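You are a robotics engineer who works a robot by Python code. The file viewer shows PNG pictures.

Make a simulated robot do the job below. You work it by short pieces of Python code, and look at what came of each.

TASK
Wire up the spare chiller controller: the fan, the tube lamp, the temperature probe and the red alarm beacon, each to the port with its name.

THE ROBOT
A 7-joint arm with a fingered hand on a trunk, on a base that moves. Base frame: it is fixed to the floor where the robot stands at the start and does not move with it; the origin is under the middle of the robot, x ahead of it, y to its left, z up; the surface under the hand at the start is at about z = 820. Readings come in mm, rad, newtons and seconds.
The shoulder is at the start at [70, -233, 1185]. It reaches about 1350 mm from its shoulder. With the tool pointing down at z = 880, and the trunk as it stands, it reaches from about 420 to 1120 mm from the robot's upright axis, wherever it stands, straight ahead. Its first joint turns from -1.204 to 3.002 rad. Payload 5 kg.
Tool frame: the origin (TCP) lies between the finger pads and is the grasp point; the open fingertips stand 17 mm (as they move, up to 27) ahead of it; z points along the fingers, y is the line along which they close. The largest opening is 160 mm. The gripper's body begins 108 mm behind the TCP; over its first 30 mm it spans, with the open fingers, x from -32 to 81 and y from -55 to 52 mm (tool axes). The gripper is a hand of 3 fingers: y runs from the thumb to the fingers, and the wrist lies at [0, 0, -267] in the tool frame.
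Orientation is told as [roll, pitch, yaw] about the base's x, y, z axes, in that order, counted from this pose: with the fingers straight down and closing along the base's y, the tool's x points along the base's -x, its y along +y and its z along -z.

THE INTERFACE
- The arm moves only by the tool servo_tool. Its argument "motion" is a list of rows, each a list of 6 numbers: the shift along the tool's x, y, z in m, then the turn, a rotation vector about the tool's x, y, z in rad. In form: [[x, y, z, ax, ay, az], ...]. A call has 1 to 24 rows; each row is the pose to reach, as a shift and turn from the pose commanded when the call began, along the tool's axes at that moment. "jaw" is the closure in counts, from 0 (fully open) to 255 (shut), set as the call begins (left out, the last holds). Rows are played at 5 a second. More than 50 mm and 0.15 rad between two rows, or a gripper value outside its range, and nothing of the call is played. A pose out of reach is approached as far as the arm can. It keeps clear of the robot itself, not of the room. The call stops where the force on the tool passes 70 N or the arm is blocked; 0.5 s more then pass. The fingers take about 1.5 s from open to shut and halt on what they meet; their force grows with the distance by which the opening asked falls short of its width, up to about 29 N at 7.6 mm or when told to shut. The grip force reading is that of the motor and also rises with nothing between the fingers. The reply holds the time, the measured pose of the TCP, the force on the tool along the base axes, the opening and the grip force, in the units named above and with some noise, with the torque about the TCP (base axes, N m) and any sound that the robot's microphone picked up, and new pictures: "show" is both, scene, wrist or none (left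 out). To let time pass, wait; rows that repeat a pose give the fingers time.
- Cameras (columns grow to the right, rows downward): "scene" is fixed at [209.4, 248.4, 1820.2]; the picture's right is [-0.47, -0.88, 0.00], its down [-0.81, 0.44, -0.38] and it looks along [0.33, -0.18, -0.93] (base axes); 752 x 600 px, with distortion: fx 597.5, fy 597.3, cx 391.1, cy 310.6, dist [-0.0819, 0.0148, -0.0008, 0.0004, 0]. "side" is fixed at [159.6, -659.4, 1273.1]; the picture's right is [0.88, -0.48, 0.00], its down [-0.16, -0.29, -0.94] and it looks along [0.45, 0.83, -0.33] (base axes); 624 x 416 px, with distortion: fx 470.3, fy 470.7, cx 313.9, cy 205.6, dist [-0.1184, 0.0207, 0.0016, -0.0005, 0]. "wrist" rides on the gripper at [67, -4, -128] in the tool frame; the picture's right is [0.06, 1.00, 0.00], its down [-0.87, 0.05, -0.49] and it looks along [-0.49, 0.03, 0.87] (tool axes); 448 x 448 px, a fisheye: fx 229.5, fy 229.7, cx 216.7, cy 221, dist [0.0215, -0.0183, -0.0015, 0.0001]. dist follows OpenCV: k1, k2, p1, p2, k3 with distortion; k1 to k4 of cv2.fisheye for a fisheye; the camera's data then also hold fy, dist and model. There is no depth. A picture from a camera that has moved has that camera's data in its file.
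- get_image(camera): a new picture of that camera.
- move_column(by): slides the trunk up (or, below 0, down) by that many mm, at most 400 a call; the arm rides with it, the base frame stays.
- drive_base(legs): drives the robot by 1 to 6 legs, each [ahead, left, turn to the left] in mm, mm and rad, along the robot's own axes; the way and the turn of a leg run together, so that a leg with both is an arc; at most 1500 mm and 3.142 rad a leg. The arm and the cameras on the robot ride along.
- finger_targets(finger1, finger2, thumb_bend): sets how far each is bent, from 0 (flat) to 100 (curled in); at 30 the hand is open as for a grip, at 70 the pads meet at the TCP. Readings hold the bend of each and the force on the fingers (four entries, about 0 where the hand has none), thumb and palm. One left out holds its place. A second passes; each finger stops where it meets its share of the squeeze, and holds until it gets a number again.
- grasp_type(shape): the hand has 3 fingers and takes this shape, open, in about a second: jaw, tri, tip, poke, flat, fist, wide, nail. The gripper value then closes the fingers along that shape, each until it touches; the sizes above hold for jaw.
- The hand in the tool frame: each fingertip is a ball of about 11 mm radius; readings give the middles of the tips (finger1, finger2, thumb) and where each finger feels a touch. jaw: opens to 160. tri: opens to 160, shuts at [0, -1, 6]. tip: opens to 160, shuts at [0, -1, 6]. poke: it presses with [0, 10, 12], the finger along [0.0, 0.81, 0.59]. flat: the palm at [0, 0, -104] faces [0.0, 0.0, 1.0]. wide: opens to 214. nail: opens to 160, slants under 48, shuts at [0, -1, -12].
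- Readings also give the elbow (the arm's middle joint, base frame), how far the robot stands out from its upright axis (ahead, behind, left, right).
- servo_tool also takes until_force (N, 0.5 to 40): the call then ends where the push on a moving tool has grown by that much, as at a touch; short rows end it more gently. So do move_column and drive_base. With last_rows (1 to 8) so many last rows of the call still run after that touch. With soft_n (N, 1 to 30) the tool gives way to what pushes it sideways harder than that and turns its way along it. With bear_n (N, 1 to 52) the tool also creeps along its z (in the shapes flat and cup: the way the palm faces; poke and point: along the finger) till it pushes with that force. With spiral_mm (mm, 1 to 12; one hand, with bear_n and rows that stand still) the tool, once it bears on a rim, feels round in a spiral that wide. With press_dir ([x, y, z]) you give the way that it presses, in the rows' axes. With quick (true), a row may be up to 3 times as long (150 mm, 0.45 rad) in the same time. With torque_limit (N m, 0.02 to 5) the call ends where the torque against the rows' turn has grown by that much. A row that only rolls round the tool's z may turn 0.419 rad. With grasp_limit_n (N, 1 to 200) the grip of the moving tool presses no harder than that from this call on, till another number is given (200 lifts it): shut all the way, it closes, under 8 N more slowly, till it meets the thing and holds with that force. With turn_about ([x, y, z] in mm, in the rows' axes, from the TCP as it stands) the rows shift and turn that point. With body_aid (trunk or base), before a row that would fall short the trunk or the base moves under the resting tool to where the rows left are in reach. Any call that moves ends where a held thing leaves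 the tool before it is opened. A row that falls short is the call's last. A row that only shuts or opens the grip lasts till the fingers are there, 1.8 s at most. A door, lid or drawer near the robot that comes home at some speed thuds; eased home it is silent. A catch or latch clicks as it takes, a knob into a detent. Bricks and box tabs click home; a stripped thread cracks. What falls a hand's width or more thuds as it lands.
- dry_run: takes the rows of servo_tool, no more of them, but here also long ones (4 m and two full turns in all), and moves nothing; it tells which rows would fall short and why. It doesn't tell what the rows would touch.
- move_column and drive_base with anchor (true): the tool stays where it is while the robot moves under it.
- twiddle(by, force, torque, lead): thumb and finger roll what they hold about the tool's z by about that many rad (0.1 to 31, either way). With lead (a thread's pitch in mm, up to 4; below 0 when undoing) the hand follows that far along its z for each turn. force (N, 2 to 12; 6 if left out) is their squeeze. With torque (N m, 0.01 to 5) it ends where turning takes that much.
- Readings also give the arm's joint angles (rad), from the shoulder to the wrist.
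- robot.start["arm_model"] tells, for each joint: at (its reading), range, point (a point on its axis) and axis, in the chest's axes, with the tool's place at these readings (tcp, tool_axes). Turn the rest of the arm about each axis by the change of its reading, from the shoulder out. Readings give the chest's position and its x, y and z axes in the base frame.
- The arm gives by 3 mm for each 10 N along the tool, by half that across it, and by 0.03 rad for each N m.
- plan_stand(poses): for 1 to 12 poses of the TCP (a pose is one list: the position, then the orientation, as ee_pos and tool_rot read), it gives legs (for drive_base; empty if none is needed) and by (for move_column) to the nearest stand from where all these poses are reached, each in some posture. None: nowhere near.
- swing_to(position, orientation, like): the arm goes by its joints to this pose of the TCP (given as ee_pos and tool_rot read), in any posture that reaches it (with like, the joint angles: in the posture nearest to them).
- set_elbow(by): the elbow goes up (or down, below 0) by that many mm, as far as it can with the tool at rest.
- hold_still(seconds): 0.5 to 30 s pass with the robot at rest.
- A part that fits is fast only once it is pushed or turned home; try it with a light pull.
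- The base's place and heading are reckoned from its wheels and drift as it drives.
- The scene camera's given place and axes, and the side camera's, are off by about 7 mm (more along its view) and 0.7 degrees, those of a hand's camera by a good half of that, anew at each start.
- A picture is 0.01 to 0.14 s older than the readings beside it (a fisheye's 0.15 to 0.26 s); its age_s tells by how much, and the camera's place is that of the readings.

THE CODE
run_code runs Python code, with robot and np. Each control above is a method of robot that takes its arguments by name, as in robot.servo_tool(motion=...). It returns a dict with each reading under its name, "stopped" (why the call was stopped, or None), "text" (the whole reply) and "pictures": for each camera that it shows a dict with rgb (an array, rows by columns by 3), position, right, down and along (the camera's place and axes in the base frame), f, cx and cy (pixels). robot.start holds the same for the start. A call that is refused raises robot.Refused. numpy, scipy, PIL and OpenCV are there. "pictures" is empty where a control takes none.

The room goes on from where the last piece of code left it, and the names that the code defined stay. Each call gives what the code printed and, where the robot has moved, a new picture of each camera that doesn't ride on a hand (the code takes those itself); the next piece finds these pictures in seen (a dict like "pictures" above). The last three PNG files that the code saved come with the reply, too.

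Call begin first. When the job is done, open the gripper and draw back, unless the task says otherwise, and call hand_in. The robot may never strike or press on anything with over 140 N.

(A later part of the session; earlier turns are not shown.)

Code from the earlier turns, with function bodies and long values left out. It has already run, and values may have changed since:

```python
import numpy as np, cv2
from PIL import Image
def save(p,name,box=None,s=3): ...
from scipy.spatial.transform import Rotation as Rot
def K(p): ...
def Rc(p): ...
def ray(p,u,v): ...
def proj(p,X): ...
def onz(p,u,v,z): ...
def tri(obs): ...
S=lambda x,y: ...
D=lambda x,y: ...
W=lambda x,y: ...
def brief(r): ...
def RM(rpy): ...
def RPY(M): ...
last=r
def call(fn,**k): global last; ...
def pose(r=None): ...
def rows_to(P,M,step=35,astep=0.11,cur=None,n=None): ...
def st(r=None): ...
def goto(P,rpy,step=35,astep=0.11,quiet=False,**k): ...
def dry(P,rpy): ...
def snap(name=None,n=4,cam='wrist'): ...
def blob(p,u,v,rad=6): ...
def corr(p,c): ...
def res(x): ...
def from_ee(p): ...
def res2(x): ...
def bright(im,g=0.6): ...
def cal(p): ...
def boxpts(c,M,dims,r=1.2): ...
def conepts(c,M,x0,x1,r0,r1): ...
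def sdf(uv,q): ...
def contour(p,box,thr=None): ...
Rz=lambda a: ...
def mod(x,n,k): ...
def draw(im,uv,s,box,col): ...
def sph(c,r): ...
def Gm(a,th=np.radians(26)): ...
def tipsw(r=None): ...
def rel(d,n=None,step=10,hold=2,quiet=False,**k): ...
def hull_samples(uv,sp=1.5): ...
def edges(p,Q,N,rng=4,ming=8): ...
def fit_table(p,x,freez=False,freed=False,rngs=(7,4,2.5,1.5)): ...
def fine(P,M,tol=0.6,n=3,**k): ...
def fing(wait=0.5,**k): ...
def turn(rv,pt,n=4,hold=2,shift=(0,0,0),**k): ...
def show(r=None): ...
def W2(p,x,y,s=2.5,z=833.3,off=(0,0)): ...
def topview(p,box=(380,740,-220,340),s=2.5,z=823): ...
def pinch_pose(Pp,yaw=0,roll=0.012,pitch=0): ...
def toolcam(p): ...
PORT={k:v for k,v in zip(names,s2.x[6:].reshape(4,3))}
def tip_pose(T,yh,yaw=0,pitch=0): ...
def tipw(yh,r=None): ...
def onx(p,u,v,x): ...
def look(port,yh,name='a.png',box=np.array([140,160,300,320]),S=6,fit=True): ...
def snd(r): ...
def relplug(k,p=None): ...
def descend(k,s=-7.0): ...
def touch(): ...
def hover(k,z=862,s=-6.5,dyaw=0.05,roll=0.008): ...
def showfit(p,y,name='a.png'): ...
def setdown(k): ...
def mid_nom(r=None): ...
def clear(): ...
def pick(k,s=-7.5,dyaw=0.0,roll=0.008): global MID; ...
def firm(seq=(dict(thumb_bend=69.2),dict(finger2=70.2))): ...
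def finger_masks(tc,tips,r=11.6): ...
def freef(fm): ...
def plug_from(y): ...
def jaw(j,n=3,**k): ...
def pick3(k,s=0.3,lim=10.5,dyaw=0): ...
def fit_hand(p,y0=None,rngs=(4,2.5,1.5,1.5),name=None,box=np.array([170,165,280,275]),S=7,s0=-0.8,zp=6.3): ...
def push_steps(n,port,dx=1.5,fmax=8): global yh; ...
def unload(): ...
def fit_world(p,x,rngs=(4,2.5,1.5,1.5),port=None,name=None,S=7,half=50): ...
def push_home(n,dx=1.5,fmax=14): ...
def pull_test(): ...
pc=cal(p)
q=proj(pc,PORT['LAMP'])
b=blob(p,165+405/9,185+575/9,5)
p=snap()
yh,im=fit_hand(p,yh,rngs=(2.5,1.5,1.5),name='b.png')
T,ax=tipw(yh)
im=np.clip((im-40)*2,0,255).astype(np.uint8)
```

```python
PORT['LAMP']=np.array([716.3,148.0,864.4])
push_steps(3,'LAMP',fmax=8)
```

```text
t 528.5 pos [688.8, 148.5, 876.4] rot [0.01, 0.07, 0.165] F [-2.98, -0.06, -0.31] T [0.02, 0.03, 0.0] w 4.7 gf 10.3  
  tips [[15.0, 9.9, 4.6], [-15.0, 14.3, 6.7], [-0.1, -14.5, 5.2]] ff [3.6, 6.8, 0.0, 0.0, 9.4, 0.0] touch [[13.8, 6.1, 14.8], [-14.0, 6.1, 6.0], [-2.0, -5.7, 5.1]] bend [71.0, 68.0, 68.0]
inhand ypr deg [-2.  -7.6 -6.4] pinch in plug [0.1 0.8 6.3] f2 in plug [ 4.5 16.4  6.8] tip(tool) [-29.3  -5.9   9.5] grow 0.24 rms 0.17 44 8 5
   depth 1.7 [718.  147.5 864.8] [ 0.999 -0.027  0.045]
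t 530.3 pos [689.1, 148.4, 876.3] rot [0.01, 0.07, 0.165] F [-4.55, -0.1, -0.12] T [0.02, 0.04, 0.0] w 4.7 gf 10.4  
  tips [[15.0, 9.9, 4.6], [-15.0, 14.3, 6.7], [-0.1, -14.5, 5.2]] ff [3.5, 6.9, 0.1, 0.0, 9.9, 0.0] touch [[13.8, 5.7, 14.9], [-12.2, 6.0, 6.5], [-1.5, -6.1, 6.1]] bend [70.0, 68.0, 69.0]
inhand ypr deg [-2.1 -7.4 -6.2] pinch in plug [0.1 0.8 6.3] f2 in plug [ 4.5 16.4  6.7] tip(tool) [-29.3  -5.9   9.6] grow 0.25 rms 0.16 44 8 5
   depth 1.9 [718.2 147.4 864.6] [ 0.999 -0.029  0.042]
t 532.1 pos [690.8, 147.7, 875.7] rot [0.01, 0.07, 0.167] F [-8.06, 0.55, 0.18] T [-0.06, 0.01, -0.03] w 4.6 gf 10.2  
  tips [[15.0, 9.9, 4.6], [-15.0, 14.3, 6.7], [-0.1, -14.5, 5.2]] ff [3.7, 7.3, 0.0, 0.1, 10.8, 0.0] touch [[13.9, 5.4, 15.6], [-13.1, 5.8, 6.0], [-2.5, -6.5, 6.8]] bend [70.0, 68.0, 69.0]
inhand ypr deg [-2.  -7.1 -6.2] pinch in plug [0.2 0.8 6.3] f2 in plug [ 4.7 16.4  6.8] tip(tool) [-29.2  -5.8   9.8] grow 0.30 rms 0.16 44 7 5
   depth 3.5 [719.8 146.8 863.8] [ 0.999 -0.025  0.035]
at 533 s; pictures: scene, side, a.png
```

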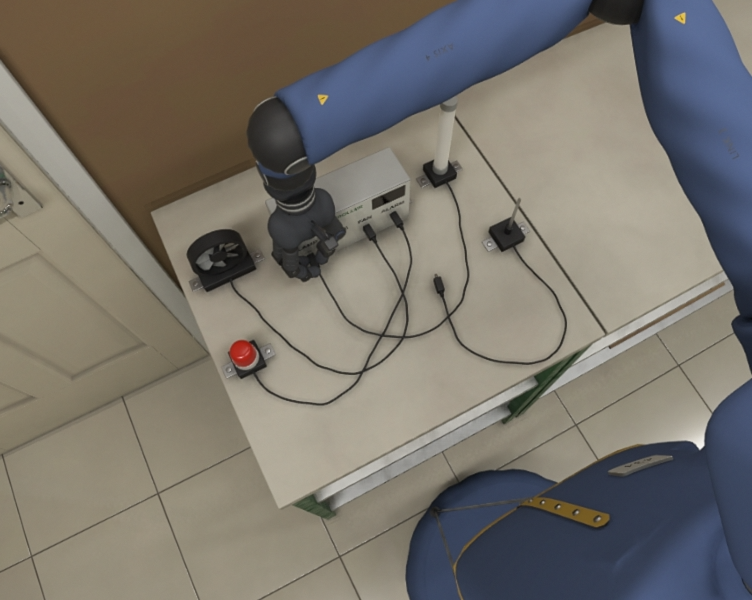

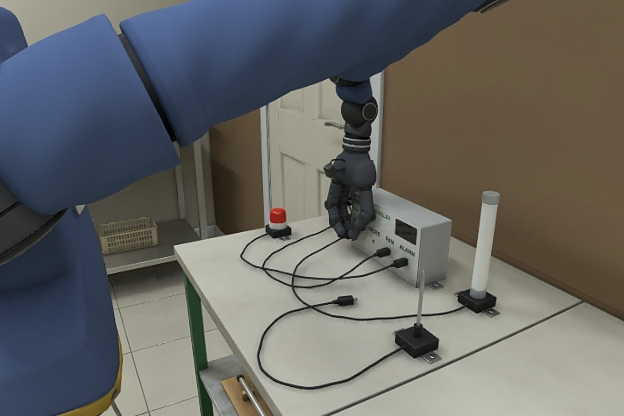

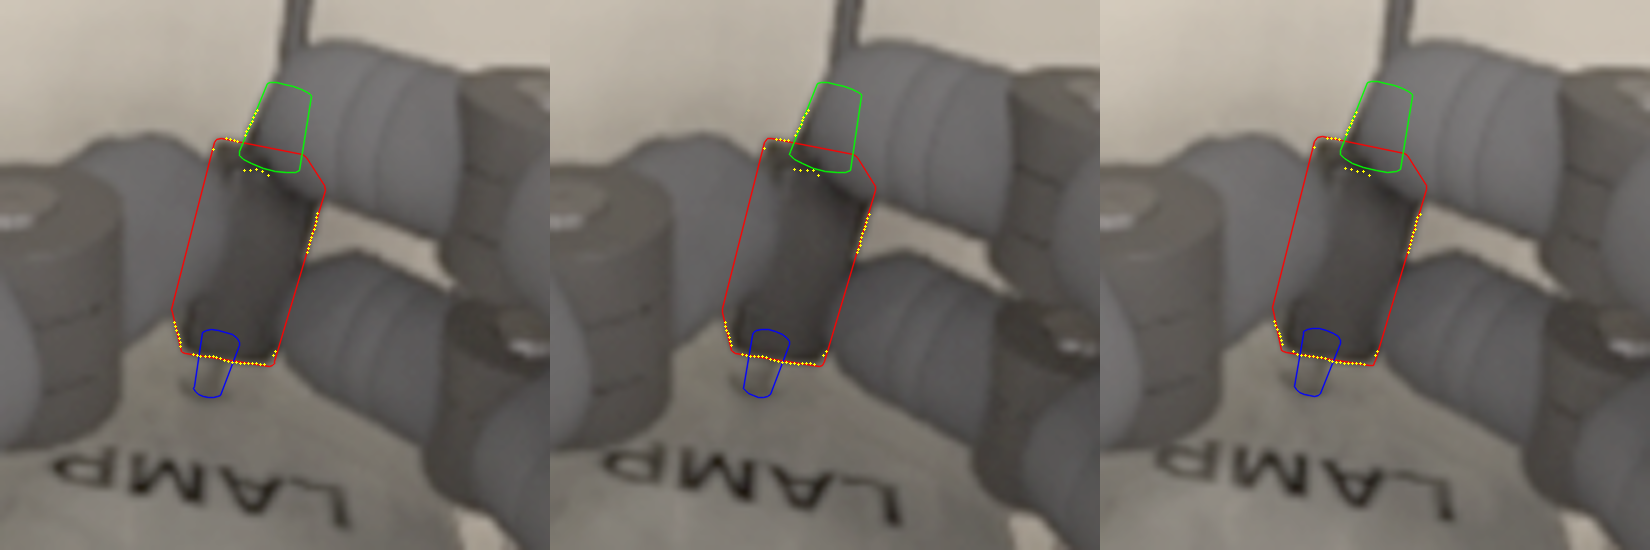

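```python
push_steps(3,'LAMP',fmax=12)
```

```text
t 533.9 pos [691.2, 148.1, 875.3] rot [0.01, 0.07, 0.165] F [-11.65, -0.7, 1.78] T [-0.03, -0.06, -0.11] w 4.9 gf 10.1  
  tips [[15.0, 9.9, 4.6], [-15.0, 14.3, 6.7], [-0.1, -14.5, 5.2]] ff [4.0, 7.0, 0.0, 0.0, 12.9, 0.0] touch [[14.2, 6.2, 14.9], [-13.0, 6.3, 6.6], [-2.4, -6.0, 6.2]] bend [70.0, 68.0, 69.0]
inhand ypr deg [-2.3 -6.9 -5.9] pinch in plug [0.3 0.9 6.3] f2 in plug [ 4.6 16.5  6.7] tip(tool) [-29.1  -5.9   9.9] grow 0.29 rms 0.19 44 7 5
   depth 3.8 [720.1 147.  863.4] [ 0.999 -0.032  0.032]
t 535.7 pos [692.2, 148.7, 875.4] rot [0.014, 0.064, 0.164] F [-14.75, 0.69, 1.67] T [-0.08, -0.08, -0.12] w 4.9 gf 10.7  
  tips [[15.0, 9.9, 4.6], [-15.0, 14.3, 6.7], [0.9, -14.2, 4.9]] ff [4.4, 7.2, 0.0, 0.1, 14.2, 0.0] touch [[14.3, 6.8, 14.5], [-13.2, 6.0, 5.3], [-1.5, -6.0, 5.9]] bend [70.0, 68.0, 69.0]
inhand ypr deg [-2.6 -7.6 -9. ] pinch in plug [0.2 0.5 6.3] f2 in plug [ 5.  16.1  7.3] tip(tool) [-28.6  -5.9   9.4] grow 0.16 rms 0.15 42 5 4
   depth 4.4 [720.7 147.5 864.1] [ 0.998 -0.038  0.05 ]
at 536 s; pictures: scene, side, a.png
```

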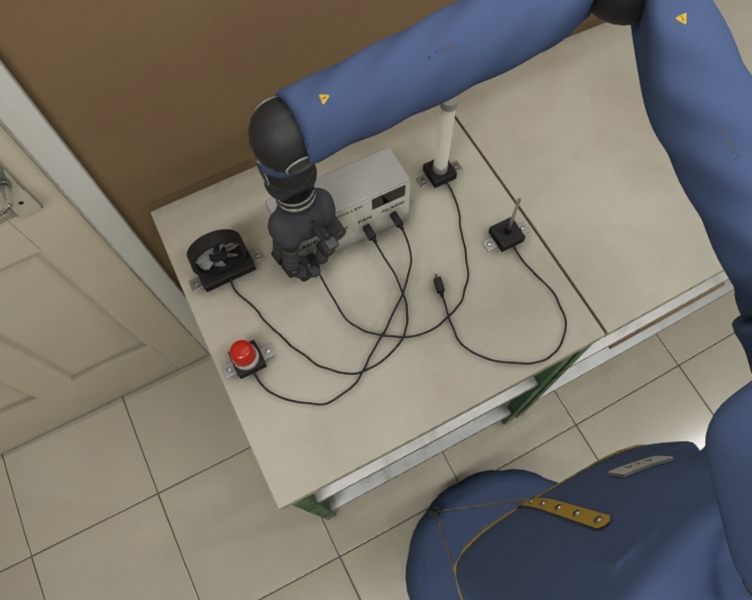

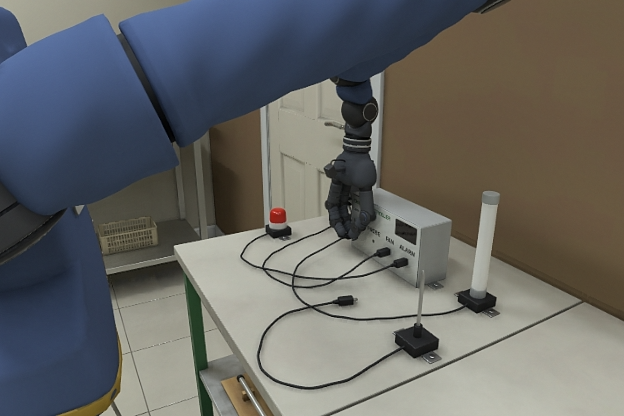

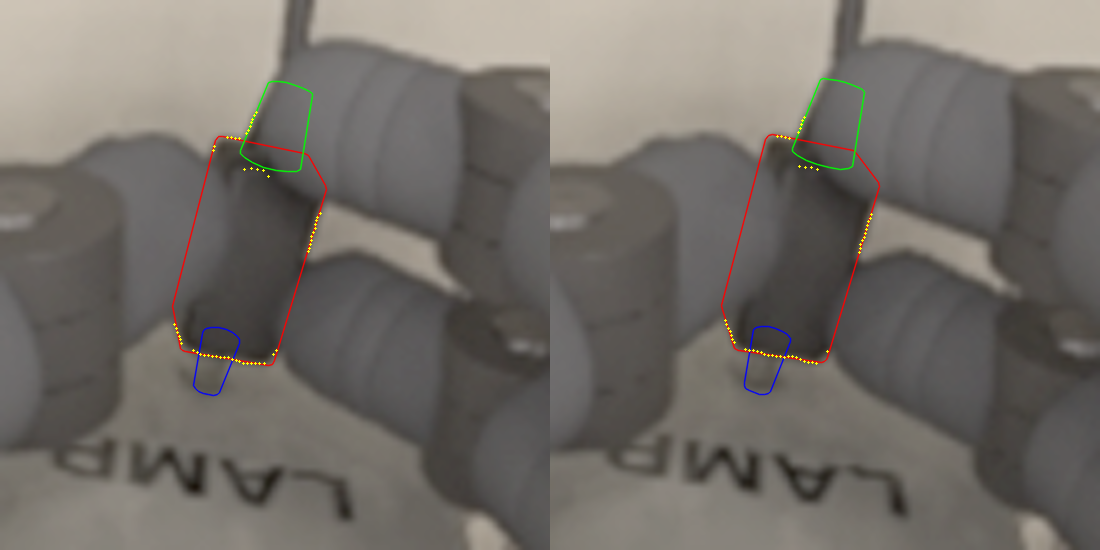

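```python
unload()
p=snap(); st(); yh,im=fit_hand(p,yh,rngs=(2.5,1.5,1.5)); print(tipw(yh))
a=bright(p['rgb'],.6)[215:265,185:235]
for i in range(3):
    if last['mean force'][0]>1.2: break
    r=rel([-0.5,0,0],n=1,hold=3)
p=snap(); st(); yh,im=fit_hand(p,yh,rngs=(2.5,1.5,1.5)); print(tipw(yh))
b=bright(p['rgb'],.6)[215:265,185:235]
im=cv2.resize(np.hstack([a,b]),None,fx=12,fy=12,interpolation=cv2.INTER_CUBIC).astype(float)
im=np.clip((im-40)*2,0,255).astype(np.uint8); Image.fromarray(im).save('a.png')
```

```text
t 537.3 pos [692.0, 148.5, 875.5] rot [0.016, 0.064, 0.164] F [-9.4, 0.89, 1.13] T [-0.06, -0.07, -0.03] w 4.9 gf 10.6  
t 538.4 pos [690.7, 148.4, 876.5] rot [0.018, 0.064, 0.166] F [-4.91, 1.45, -1.27] T [-0.04, -0.05, 0.03] w 4.9 gf 10.4  
t 539.5 pos [690.5, 148.4, 876.4] rot [0.019, 0.063, 0.163] F [-1.46, 0.75, 0.26] T [-0.03, -0.03, -0.02] w 4.9 gf 10.5  
  tips [[15.0, 9.9, 4.6], [-15.0, 14.3, 6.7], [0.9, -14.2, 4.9]] ff [3.2, 7.8, 0.0, 0.0, 10.4, 0.0] touch [[14.1, 5.5, 14.5], [-13.7, 7.1, 6.1], [-2.3, -5.1, 6.1]] bend [71.0, 68.0, 69.0]
t 540.0 pos [690.5, 148.4, 876.4] rot [0.019, 0.063, 0.163] F [-1.46, 0.68, -0.13] T [-0.03, -0.02, 0.01] w 4.9 gf 10.5  
inhand ypr deg [-1.5 -7.4 -8.8] pinch in plug [-0.3  0.5  6.3] f2 in plug [ 4.8 16.   7.2] tip(tool) [-29.2  -5.5   9.4] grow 0.19 rms 0.17 43 8 4
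(array([719.569, 147.744, 865.066]), array([ 0.999, -0.022,  0.047]))
t 540.9 pos [690.2, 148.4, 876.3] rot [0.019, 0.063, 0.163] F [1.26, 0.37, -0.09] T [0.0, -0.02, 0.02] w 4.9 gf 10.2  
t 541.4 pos [690.2, 148.4, 876.3] rot [0.019, 0.063, 0.163] F [2.32, 0.58, -0.29] T [-0.03, -0.02, 0.01] w 4.9 gf 10.0  
inhand ypr deg [-1.6 -8.7 -9.5] pinch in plug [-0.5  0.4  6.3] f2 in plug [ 4.5 16.   7.3] tip(tool) [-29.5  -5.7   8.9] grow 0.11 rms 0.19 42 9 5
(array([719.593, 147.661, 865.485]), array([ 0.997, -0.023,  0.069]))
at 541 s; pictures: scene, side, a.png
```

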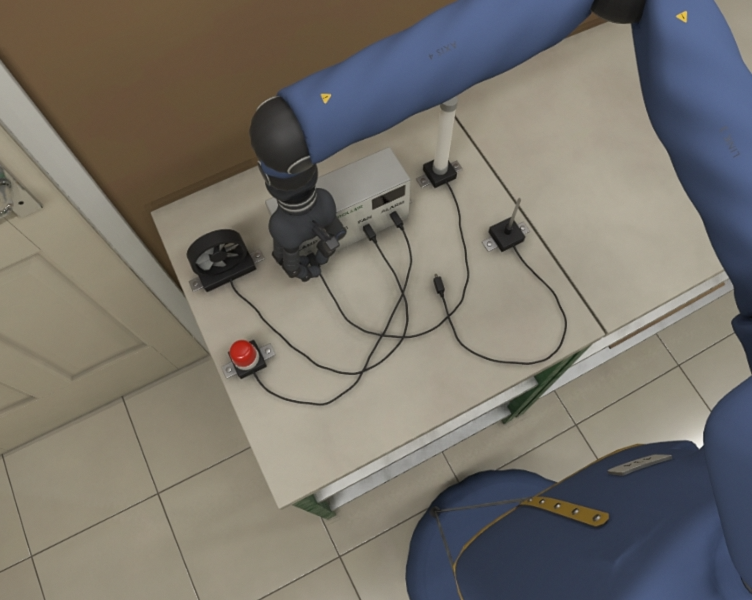

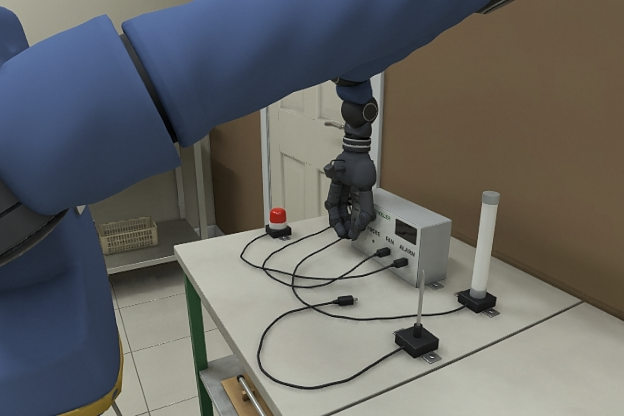

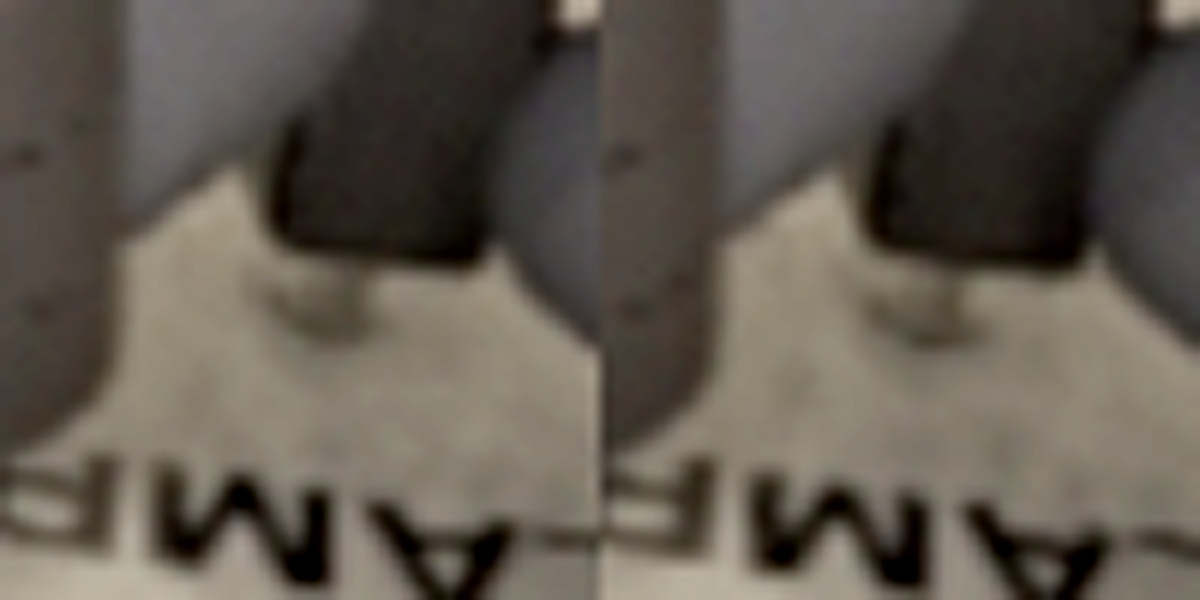

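```python
rel([1.5,0,0],n=2,hold=2)
P,M=pose(); T,ax=tipw(yh); piv=T-ax*12
Rr=Rot.from_rotvec([0,-0.025,-0.02]).as_matrix()
goto(piv+Rr@(P-piv),Rr@M,step=1,astep=0.01); show()
push_steps(4,'LAMP',dx=1.3,fmax=11)
```

```text
t 542.5 pos [690.5, 148.8, 876.2] rot [0.018, 0.066, 0.163] F [-3.88, -0.2, 0.17] T [-0.01, -0.01, -0.05] w 4.7 gf 10.5  
t 543.8 pos [690.5, 147.4, 873.4] rot [0.01, 0.043, 0.146] F [-0.58, 2.03, -0.38] T [0.03, 0.04, 0.07] w 6.4 gf 10.0  
  tips [[15.3, 9.0, 5.2], [-15.0, 14.3, 6.7], [0.5, -15.3, 3.9]] ff [3.2, 8.3, 0.0, 0.0, 8.1, 0.0] touch [[14.5, 6.2, 14.5], [-14.0, 5.8, 6.9], [-1.9, -6.0, 6.5]] bend [71.0, 68.0, 68.0]
t 545.1 pos [691.6, 148.5, 873.9] rot [0.01, 0.046, 0.146] F [-6.43, -0.8, 0.55] T [-0.02, 0.07, 0.0] w 6.4 gf 10.3  
  tips [[14.6, 10.5, 5.3], [-15.0, 14.3, 6.7], [0.5, -15.3, 3.9]] ff [3.5, 6.7, 0.1, 0.0, 10.3, 0.1] touch [[14.3, 5.6, 15.2], [-13.4, 5.8, 6.5], [-1.6, -6.0, 5.6]] bend [71.0, 68.0, 68.0]
inhand ypr deg [-1.8 -7.4 -8.5] pinch in plug [0.2 0.7 6.3] f2 in plug [ 4.8 16.8  6.8] tip(tool) [-28.9  -6.2   8.9] grow 0.22 rms 0.22 47 14 5
   depth 4.4 [720.7 146.5 863.6] [ 0.997 -0.045  0.065]
t 546.9 pos [691.8, 148.3, 873.7] rot [0.011, 0.046, 0.146] F [-8.67, 0.05, 0.85] T [-0.01, 0.09, 0.02] w 6.5 gf 10.3  
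  tips [[14.6, 10.5, 5.3], [-15.0, 14.3, 6.7], [0.5, -15.3, 3.9]] ff [3.9, 7.3, 0.0, 0.0, 10.0, 0.0] touch [[14.1, 6.6, 15.1], [-13.2, 6.5, 5.6], [-1.6, -5.6, 5.2]] bend [71.0, 68.0, 68.0]
inhand ypr deg [-1.8 -8.2 -9. ] pinch in plug [0.3 0.4 6.3] f2 in plug [ 5.  16.5  6.8] tip(tool) [-28.9  -6.    8.7] grow 0.18 rms 0.18 45 14 4
   depth 4.6 [720.9 146.5 863.7] [ 0.996 -0.042  0.079]
t 548.7 pos [691.9, 149.9, 874.2] rot [0.011, 0.048, 0.147] F [-12.11, -0.03, 1.36] T [0.01, 0.12, 0.02] w 6.5 gf 10.6  
  tips [[14.6, 10.5, 5.3], [-15.0, 14.3, 6.7], [0.5, -15.3, 3.9]] ff [4.1, 6.8, 0.0, 0.0, 10.8, 0.0] touch [[13.0, 6.6, 14.4], [-13.0, 5.5, 6.4], [-1.8, -5.1, 6.7]] bend [71.0, 68.0, 68.0]
inhand ypr deg [-1.8 -8.5 -8.6] pinch in plug [0.7 0.5 6.3] f2 in plug [ 5.3 16.6  6.7] tip(tool) [-28.6  -6.    8.6] grow 0.18 rms 0.15 45 14 4
   depth 4.3 [720.6 148.2 864.2] [ 0.996 -0.042  0.082]
at 549 s; pictures: scene, side, a.png
```

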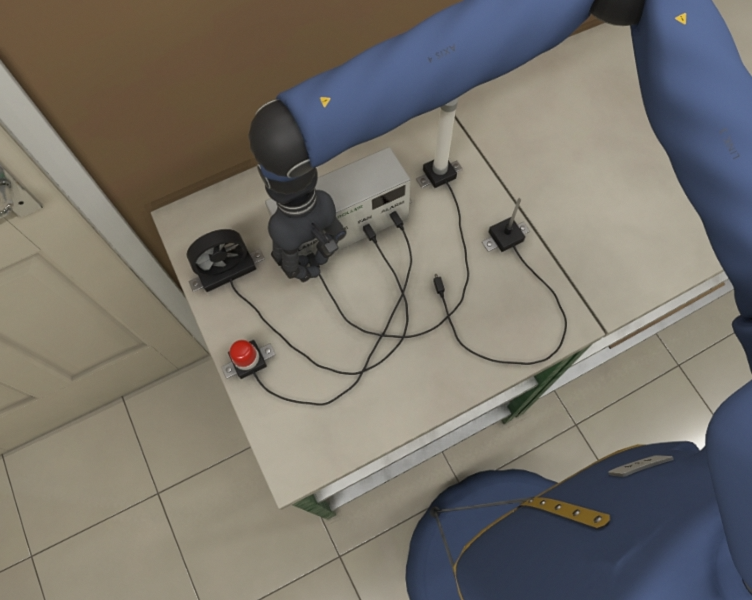

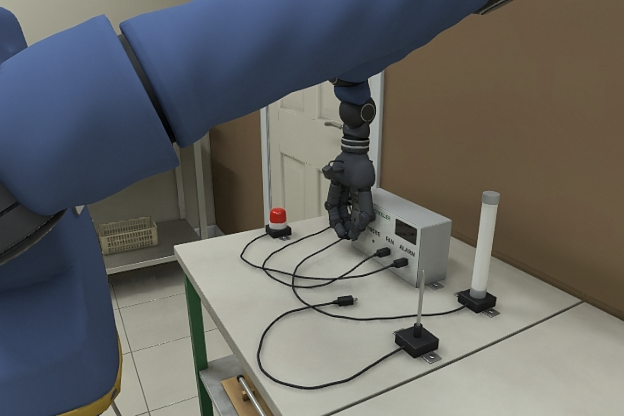

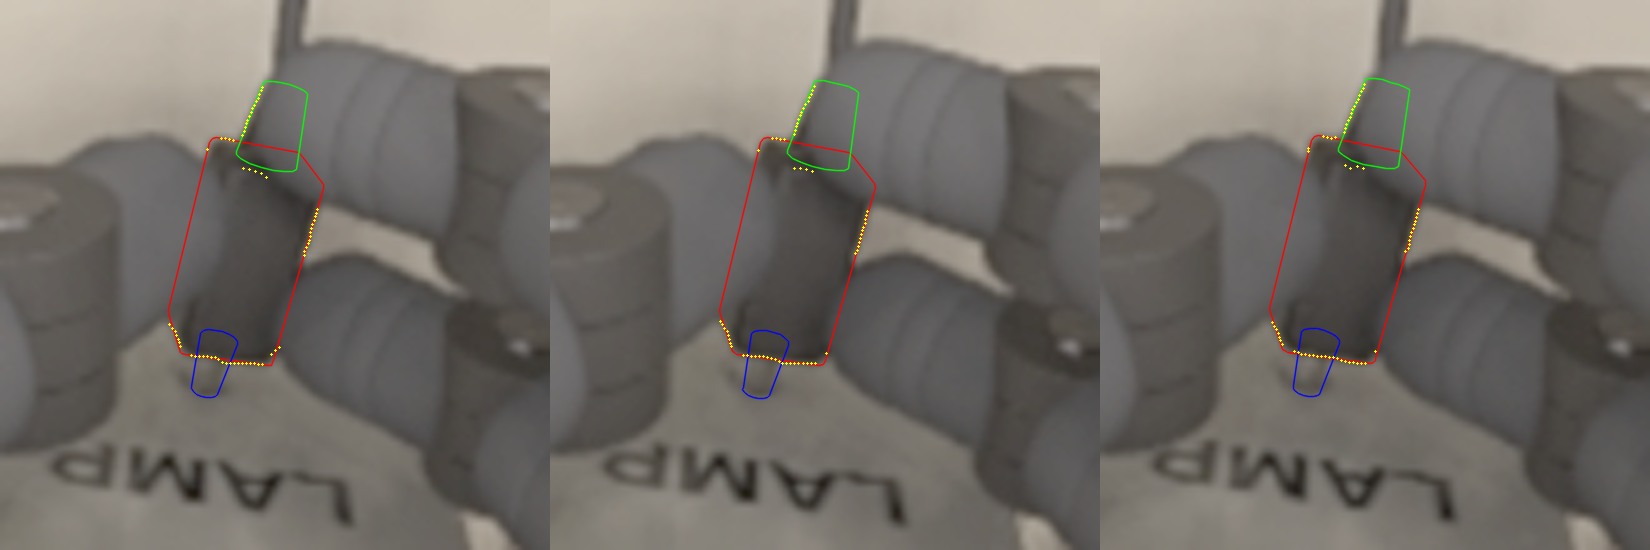

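```python
unload()
jaw(220,4)
rel([-3,0,0],n=3,until_force=3)
p=snap(); yw=fit_world(p,[699,148.3,863,0,-0.05,-0.1],rngs=(5,3,2,1.5),port=PORT['LAMP'],name='a.png')
print((tipsw()-yw[:3]).round(1))
```

```text
t 550.4 pos [691.7, 149.7, 874.7] rot [0.007, 0.046, 0.146] F [-7.27, -0.34, 1.32] T [-0.03, 0.02, 0.02] w 4.8 gf 10.4  
t 551.5 pos [690.7, 148.4, 873.7] rot [0.009, 0.043, 0.148] F [-2.77, -0.11, 1.08] T [0.01, 0.05, 0.01] w 4.8 gf 10.2  
t 552.6 pos [690.6, 148.1, 873.2] rot [0.012, 0.04, 0.149] F [-1.1, 0.97, 1.98] T [-0.01, 0.01, 0.03] w 5.5 gf 10.5  
  tips [[14.9, 9.0, 4.4], [-15.0, 14.3, 6.7], [0.1, -14.7, 4.6]] ff [3.0, 8.1, 0.1, 0.0, 10.7, 0.1] touch [[13.7, 6.4, 16.7], [-13.4, 5.9, 5.9], [-2.6, -5.4, 5.4]] bend [71.0, 68.0, 68.0]
t 554.4 pos [692.0, 148.2, 873.6] rot [0.012, 0.04, 0.147] F [-0.39, 0.11, 0.5] T [-0.04, 0.02, 0.0] w 22.2 gf 0.1  
  tips [[14.5, 21.3, 5.3], [-14.9, 20.8, 6.0], [0.0, -23.5, 4.9]] ff [0.0, 0.0, 0.0, 0.0, 0.0, 0.0] touch None bend [65.0, 65.0, 64.0]
t 555.6 pos [688.2, 148.0, 873.9] rot [0.012, 0.04, 0.147] F [-0.2, -0.15, 0.29] T [-0.02, -0.02, 0.0] w 22.3 gf 0.1  
plug [698.  147.4 862.8] ypr [-1.8 -5.5 -9. ] gap 4.8 grow 0.20 rms 0.18 120 27 12
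[[-27.4  20.2   5.4]
 [  1.5  23.4   4.8]
 [ -6.7 -22.6   5.9]]
at 556 s; pictures: scene, side, a.png
```

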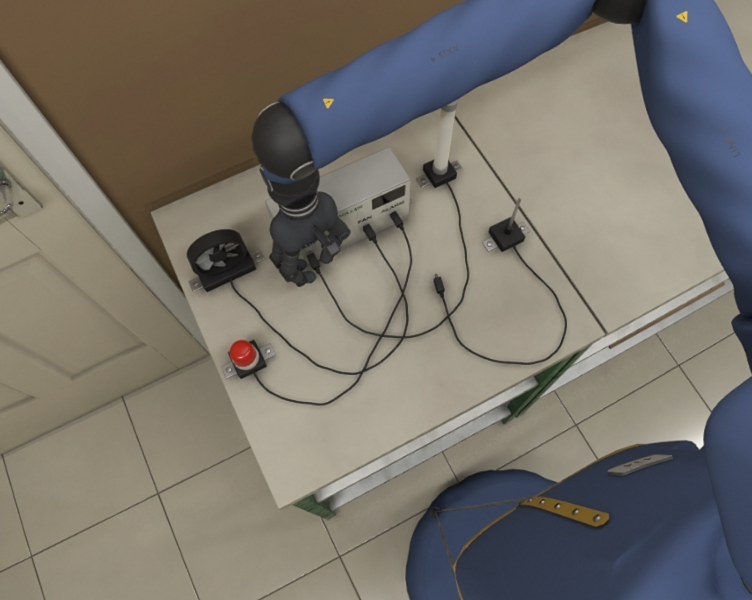

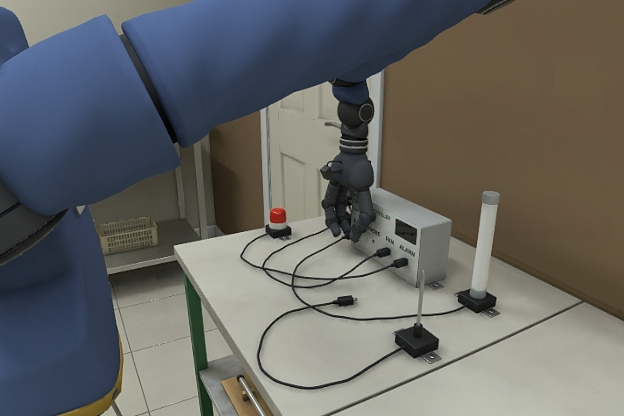

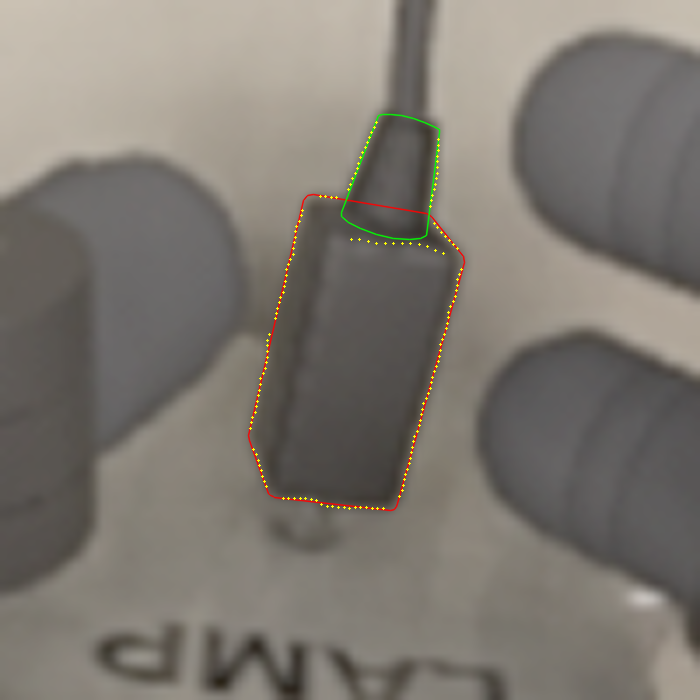

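```python
M=RM([0.008,0.012,0.116]); tips=np.array(last['fingertips'])
want=np.array([[0,23,0],[-9,-23,-0.3]])+yw[:3]
P=(want-tips[1:]@M.T).mean(0); print(P)
goto(P,M,step=1.5,astep=0.01,until_force=3)
p=snap(); yw=fit_world(p,yw,rngs=(5,3,2,1.5),port=PORT['LAMP'],name='a.png')
print((tipsw()-yw[:3]).round(1))
```

```text
[686.053 147.872 868.206]
t 557.7 pos [685.8, 148.4, 868.1] rot [0.008, 0.009, 0.112] F [0.37, 0.28, 0.0] T [0.01, 0.0, 0.0] w 22.3 gf 0.1  
plug [698.7 147.7 862.4] ypr [-2.  -6.8 -8.7] gap 4.2 grow 0.31 rms 0.16 124 26 12
[[-29.5  20.9  -0.5]
 [ -0.5  23.   -0.3]
 [-10.3 -22.7   0.6]]
at 558 s; pictures: scene, side, a.png
```

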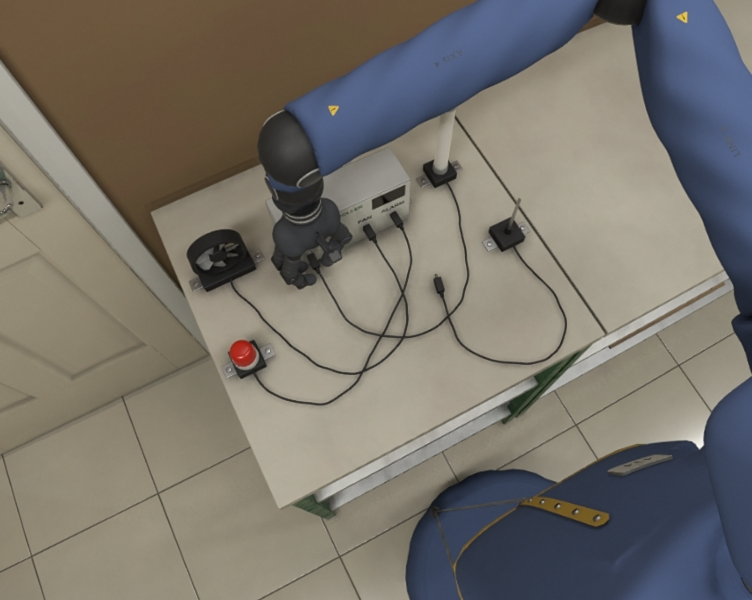

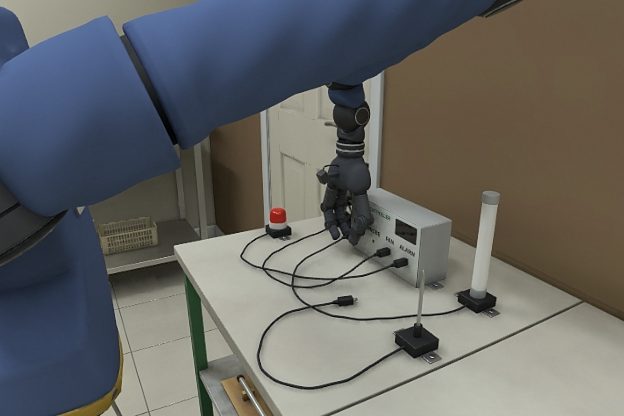

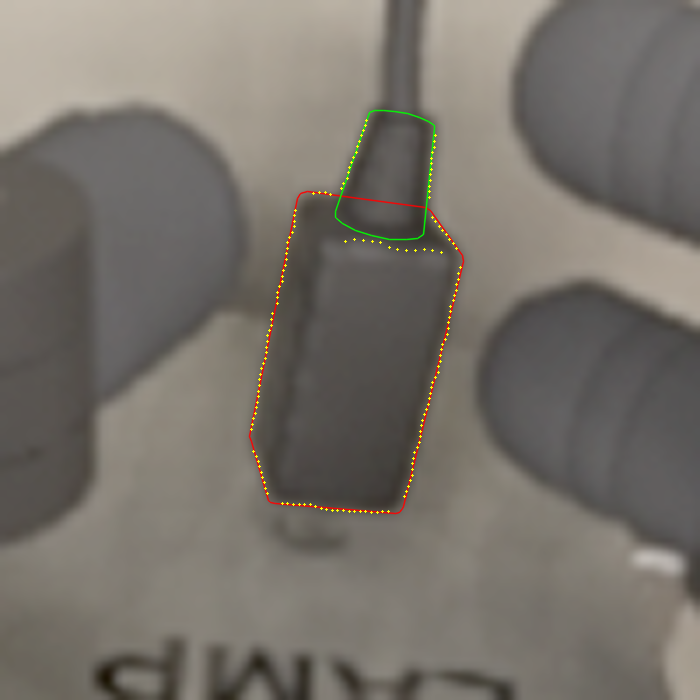

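```python
rel([1.0,0,0],n=1)
jaw(255,8,grasp_limit_n=7); jaw(255,4,grasp_limit_n=12); jaw(255,4,grasp_limit_n=16)
rel([0.5,0,1.5],n=3); show()
p=snap(); yw=fit_world(p,yw,rngs=(3,2,1.5),port=PORT['LAMP'],name='b.png')
print((tipsw()-yw[:3]).round(1))
```

```text
t 558.9 pos [685.4, 148.3, 866.9] rot [0.008, 0.009, 0.112] F [-0.08, 0.01, -0.2] T [0.03, 0.01, 0.01] w 22.3 gf 0.1  
t 561.5 pos [685.4, 148.2, 867.0] rot [0.008, 0.009, 0.112] F [-0.19, -0.58, 0.06] T [0.01, 0.0, -0.02] w 7.8 gf 7.2  
  tips [[14.8, 13.5, 5.6], [-15.5, 14.8, 6.1], [0.0, -16.7, 5.2]] ff [2.1, 3.5, 0.0, 0.0, 6.8, 0.1] touch [[10.8, 6.3, 8.1], [-13.7, 6.4, 5.3], [-1.2, -7.0, 6.4]] bend [68.0, 68.0, 68.0]
t 562.4 pos [685.3, 148.1, 866.9] rot [0.008, 0.009, 0.112] F [-0.66, -1.03, -0.28] T [-0.01, 0.03, -0.05] w 7.3 gf 12.1  
  tips [[14.8, 13.5, 5.6], [-15.5, 14.8, 6.1], [-0.7, -14.8, 5.0]] ff [3.3, 5.5, 0.0, 0.0, 10.7, 0.1] touch [[11.0, 5.8, 7.9], [-14.2, 5.7, 5.5], [-1.4, -5.7, 5.6]] bend [69.0, 68.0, 68.0]
t 563.3 pos [685.3, 148.1, 866.9] rot [0.008, 0.009, 0.112] F [-0.44, -1.04, -0.21] T [-0.01, -0.02, -0.01] w 7.8 gf 15.8  
  tips [[15.0, 12.8, 5.9], [-15.5, 14.8, 6.1], [-0.7, -14.8, 5.0]] ff [5.3, 8.2, 0.0, 0.1, 15.6, 0.1] touch [[11.7, 6.4, 6.7], [-14.1, 5.5, 5.0], [-2.0, -6.3, 5.5]] bend [69.0, 69.0, 68.0]
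t 564.4 pos [685.1, 148.8, 868.7] rot [0.007, 0.012, 0.111] F [-4.57, -0.99, -0.41] T [-0.05, 0.1, -0.05] w 7.9 gf 16.1  
  tips [[15.0, 12.8, 5.9], [-15.5, 14.8, 6.1], [-0.7, -14.8, 5.0]] ff [6.5, 7.7, 0.0, 0.1, 15.5, 0.0] touch [[12.7, 6.1, 7.3], [-14.0, 6.1, 4.4], [-1.9, -5.6, 6.3]] bend [69.0, 69.0, 68.0]
plug [697.  148.1 863.5] ypr [-3.2 -3.2 -8.7] gap 5.8 grow 0.19 rms 0.19 55 16 11
[[-28.3  11.8  -0.4]
 [  1.8  17.1  -0.9]
 [ -9.6 -13.9   0.1]]
at 565 s; pictures: scene, side, b.png
```

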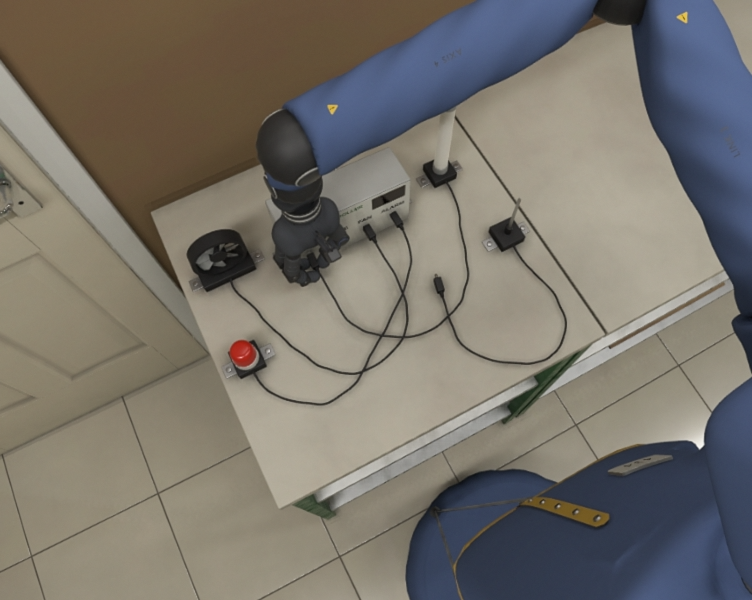

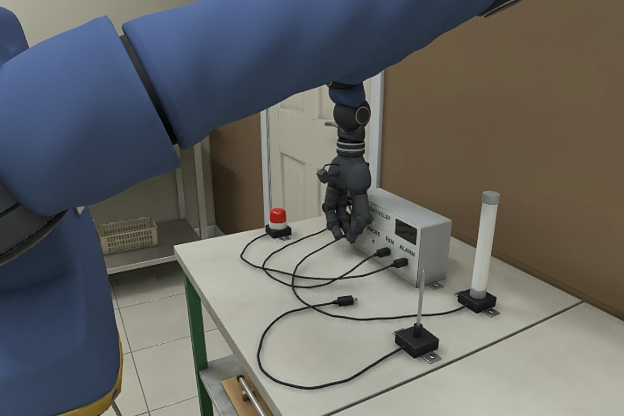

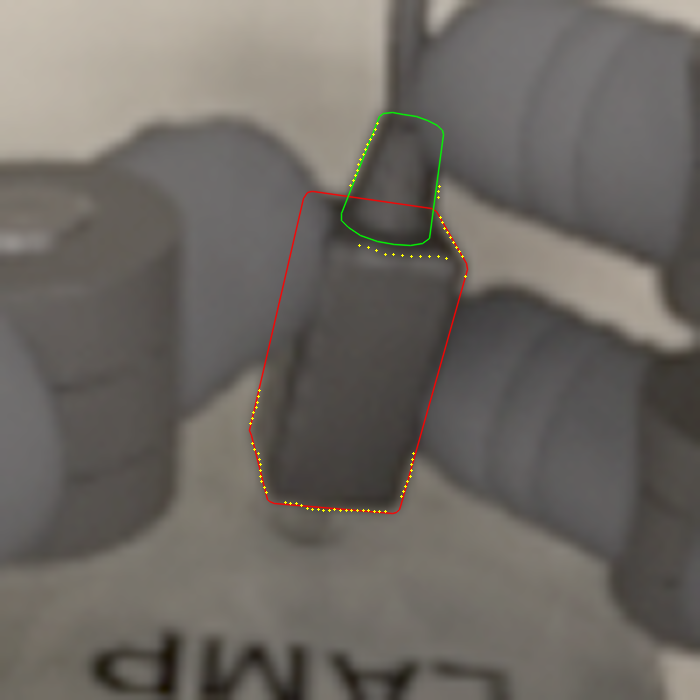

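```python
rel([0,-0.8,0.6],n=2)
print(push_home(8,fmax=14))
```

```text
t 565.8 pos [686.2, 148.5, 868.5] rot [0.008, 0.012, 0.113] F [-3.33, 0.18, -0.66] T [0.02, 0.03, 0.03] w 7.8 gf 16.0  
t 567.1 pos [686.7, 148.4, 868.5] rot [0.008, 0.012, 0.113] F [-5.9, -0.59, -0.85] T [0.02, 0.05, -0.01] w 7.8 gf 15.9  
  tips [[15.0, 12.8, 5.9], [-15.5, 14.8, 6.1], [-0.7, -14.8, 5.0]] ff [6.7, 7.9, 0.0, 0.0, 14.7, 0.0] touch [[12.5, 5.6, 7.9], [-13.5, 5.4, 5.1], [-0.8, -5.4, 5.9]] bend [69.0, 68.0, 68.0]
t 568.9 pos [686.9, 147.7, 869.2] rot [0.011, 0.013, 0.112] F [-9.57, -0.07, -0.45] T [-0.04, 0.08, -0.01] w 7.9 gf 16.9  
  tips [[15.0, 12.8, 5.9], [-15.5, 14.8, 6.1], [-0.5, -15.3, 3.9]] ff [6.8, 7.8, 0.1, 0.0, 14.5, 0.1] touch [[12.5, 6.4, 7.0], [-13.2, 6.3, 5.4], [-0.5, -5.7, 6.7]] bend [69.0, 68.0, 68.0]
t 570.7 pos [687.4, 147.8, 869.2] rot [0.011, 0.013, 0.112] F [-11.59, -0.67, -0.52] T [0.0, 0.12, 0.0] w 7.9 gf 16.1  
  tips [[15.0, 12.8, 5.9], [-15.5, 14.8, 6.1], [0.6, -14.6, 4.7]] ff [7.2, 7.5, 0.0, 0.0, 15.2, 0.0] touch [[11.7, 6.4, 7.2], [-14.4, 6.1, 4.9], [-1.9, -5.6, 6.2]] bend [69.0, 68.0, 68.0]
t 572.5 pos [689.4, 148.6, 869.3] rot [0.011, 0.013, 0.112] F [-11.81, -0.81, -0.23] T [-0.01, 0.11, -0.02] w 7.9 gf 15.8  
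  tips [[15.0, 12.8, 5.9], [-15.5, 14.8, 6.1], [-0.1, -15.0, 3.7]] ff [7.0, 7.6, 0.1, 0.0, 15.5, 0.1] touch [[12.4, 6.0, 7.2], [-14.3, 6.4, 5.0], [-2.4, -6.3, 5.1]] bend [69.0, 68.0, 68.0]
t 574.3 pos [691.6, 147.0, 868.5] rot [0.011, 0.013, 0.112] F [-10.12, -0.84, 0.2] T [0.03, 0.11, 0.01] w 7.9 gf 16.1  
  tips [[15.0, 12.8, 5.9], [-15.5, 14.8, 6.1], [-0.1, -15.0, 3.7]] ff [6.9, 7.9, 0.0, 0.1, 15.2, 0.1] touch [[11.8, 6.0, 7.1], [-14.2, 5.7, 4.0], [-0.7, -5.3, 5.7]] bend [69.0, 68.0, 68.0]
['heard: snap']
t 576.1 pos [691.9, 146.8, 868.4] rot [0.009, 0.015, 0.112] F [-14.7, -1.42, 0.22] T [0.0, 0.1, -0.03] w 8.0 gf 16.5  
  tips [[15.0, 12.8, 5.9], [-15.5, 14.8, 6.1], [-0.1, -15.0, 3.7]] ff [7.5, 7.6, 0.0, 0.0, 16.0, 0.0] touch [[11.5, 5.5, 6.7], [-14.3, 5.8, 6.0], [-1.0, -5.5, 6.1]] bend [69.0, 68.0, 68.0]
True
at 577 s; pictures: scene, side, a.png
```

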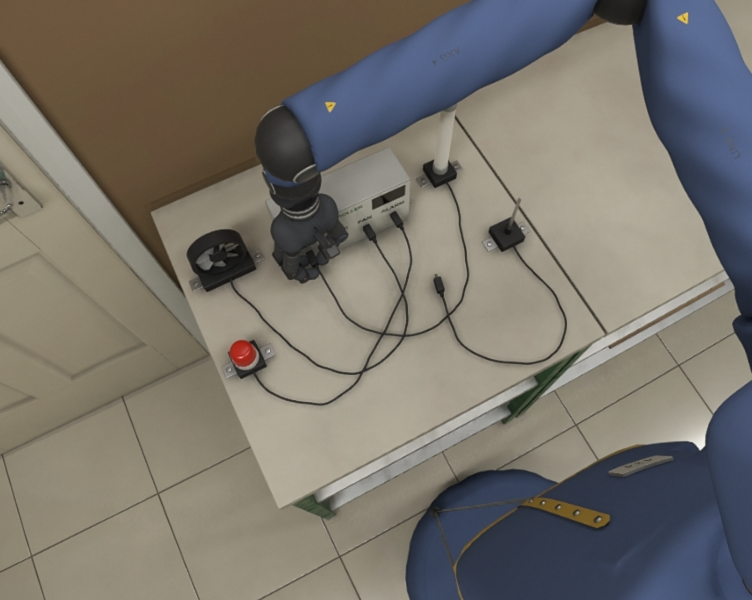

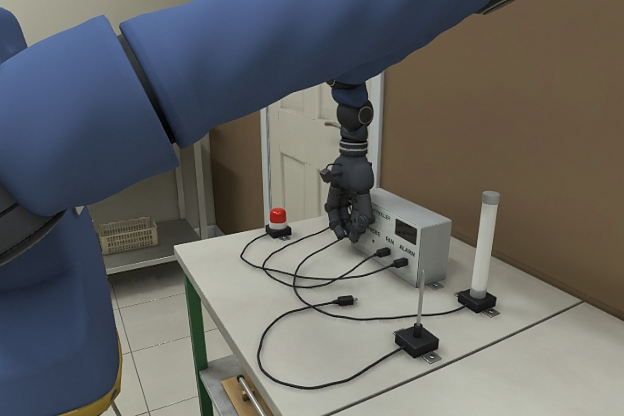

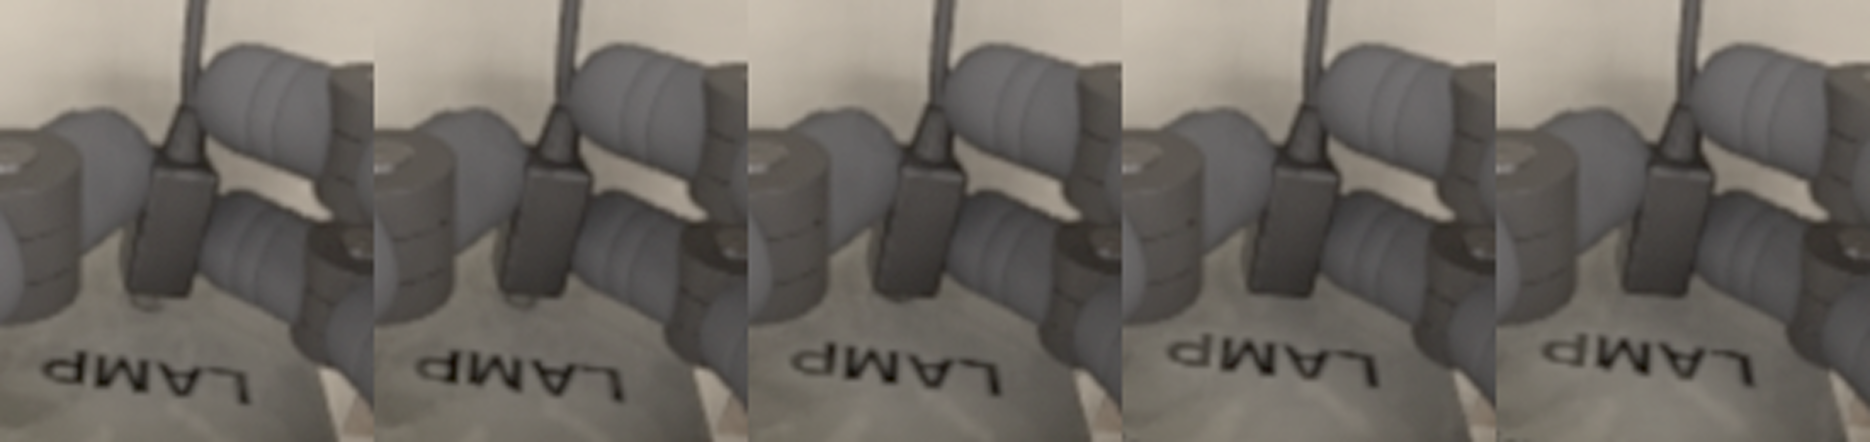

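```python
a=pull_test()
jaw(218,4)
rel([-3,0,4],n=2)
p=snap(); yw=fit_world(p,[703,147.3,864,0,0,-0.15],rngs=(4,3,2,1.5),port=PORT['LAMP'],name='a.png')
rel([-15,0,60],step=15)
```

```text
t 577.7 pos [691.7, 146.6, 868.4] rot [0.011, 0.013, 0.112] F [-9.69, -0.91, 0.11] T [-0.01, 0.06, 0.03] w 8.0 gf 15.4  
t 578.8 pos [691.3, 146.6, 868.5] rot [0.009, 0.01, 0.114] F [-2.68, -0.26, -0.15] T [-0.02, 0.08, 0.04] w 8.0 gf 16.3  
t 579.9 pos [692.0, 146.5, 870.1] rot [0.009, 0.01, 0.114] F [-2.8, 0.56, -0.23] T [0.05, 0.07, 0.01] w 8.1 gf 16.1  
t 581.0 pos [691.9, 146.9, 870.2] rot [0.007, 0.01, 0.112] F [-0.33, -1.37, 0.49] T [0.01, 0.07, 0.0] w 8.1 gf 15.7  
  tips [[15.4, 13.2, 5.6], [-15.5, 14.8, 6.1], [-0.1, -15.0, 3.7]] ff [6.0, 7.3, 0.1, 0.0, 15.9, 0.0] touch [[11.8, 5.8, 7.3], [-13.9, 5.7, 5.1], [-1.0, -6.5, 5.8]] bend [69.0, 68.0, 68.0]
t 581.9 pos [691.7, 146.9, 870.2] rot [0.007, 0.008, 0.112] F [1.96, -1.39, 0.08] T [-0.01, 0.01, 0.02] w 8.1 gf 16.0  
[]
t 582.8 pos [691.6, 146.9, 870.6] rot [0.007, 0.008, 0.112] F [3.2, -0.69, -0.32] T [0.0, 0.01, 0.02] w 8.1 gf 15.7  
[]
t 584.4 pos [691.9, 147.0, 870.3] rot [0.007, 0.01, 0.112] F [-1.61, -1.39, 0.27] T [-0.01, 0.05, -0.03] w 8.1 gf 15.6  
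[]
t 586.0 pos [692.5, 146.9, 870.2] rot [0.007, 0.008, 0.112] F [-0.65, -0.05, 0.19] T [-0.04, -0.01, -0.01] w 24.8 gf 0.0  
  tips [[15.4, 22.5, 5.1], [-14.8, 22.8, 5.3], [-0.2, -25.2, 5.0]] ff [0.0, 0.0, 0.1, 0.0, 0.0, 0.0] touch None bend [64.0, 64.0, 64.0]
t 586.9 pos [688.4, 147.4, 872.3] rot [0.007, 0.008, 0.112] F [-0.23, 0.09, -0.3] T [0.03, 0.01, 0.03] w 24.8 gf 0.2  
plug [702.9 146.7 864.1] ypr [-1.7 -2.3 -8.6] gap -0.1 grow 0.20 rms 0.17 120 23 12
t 588.9 pos [672.7, 146.5, 934.9] rot [0.009, 0.008, 0.112] F [-0.12, 0.06, 0.32] T [-0.01, 0.01, 0.01] w 24.8 gf 0.1
at 589 s; pictures: scene, side, a.png
```

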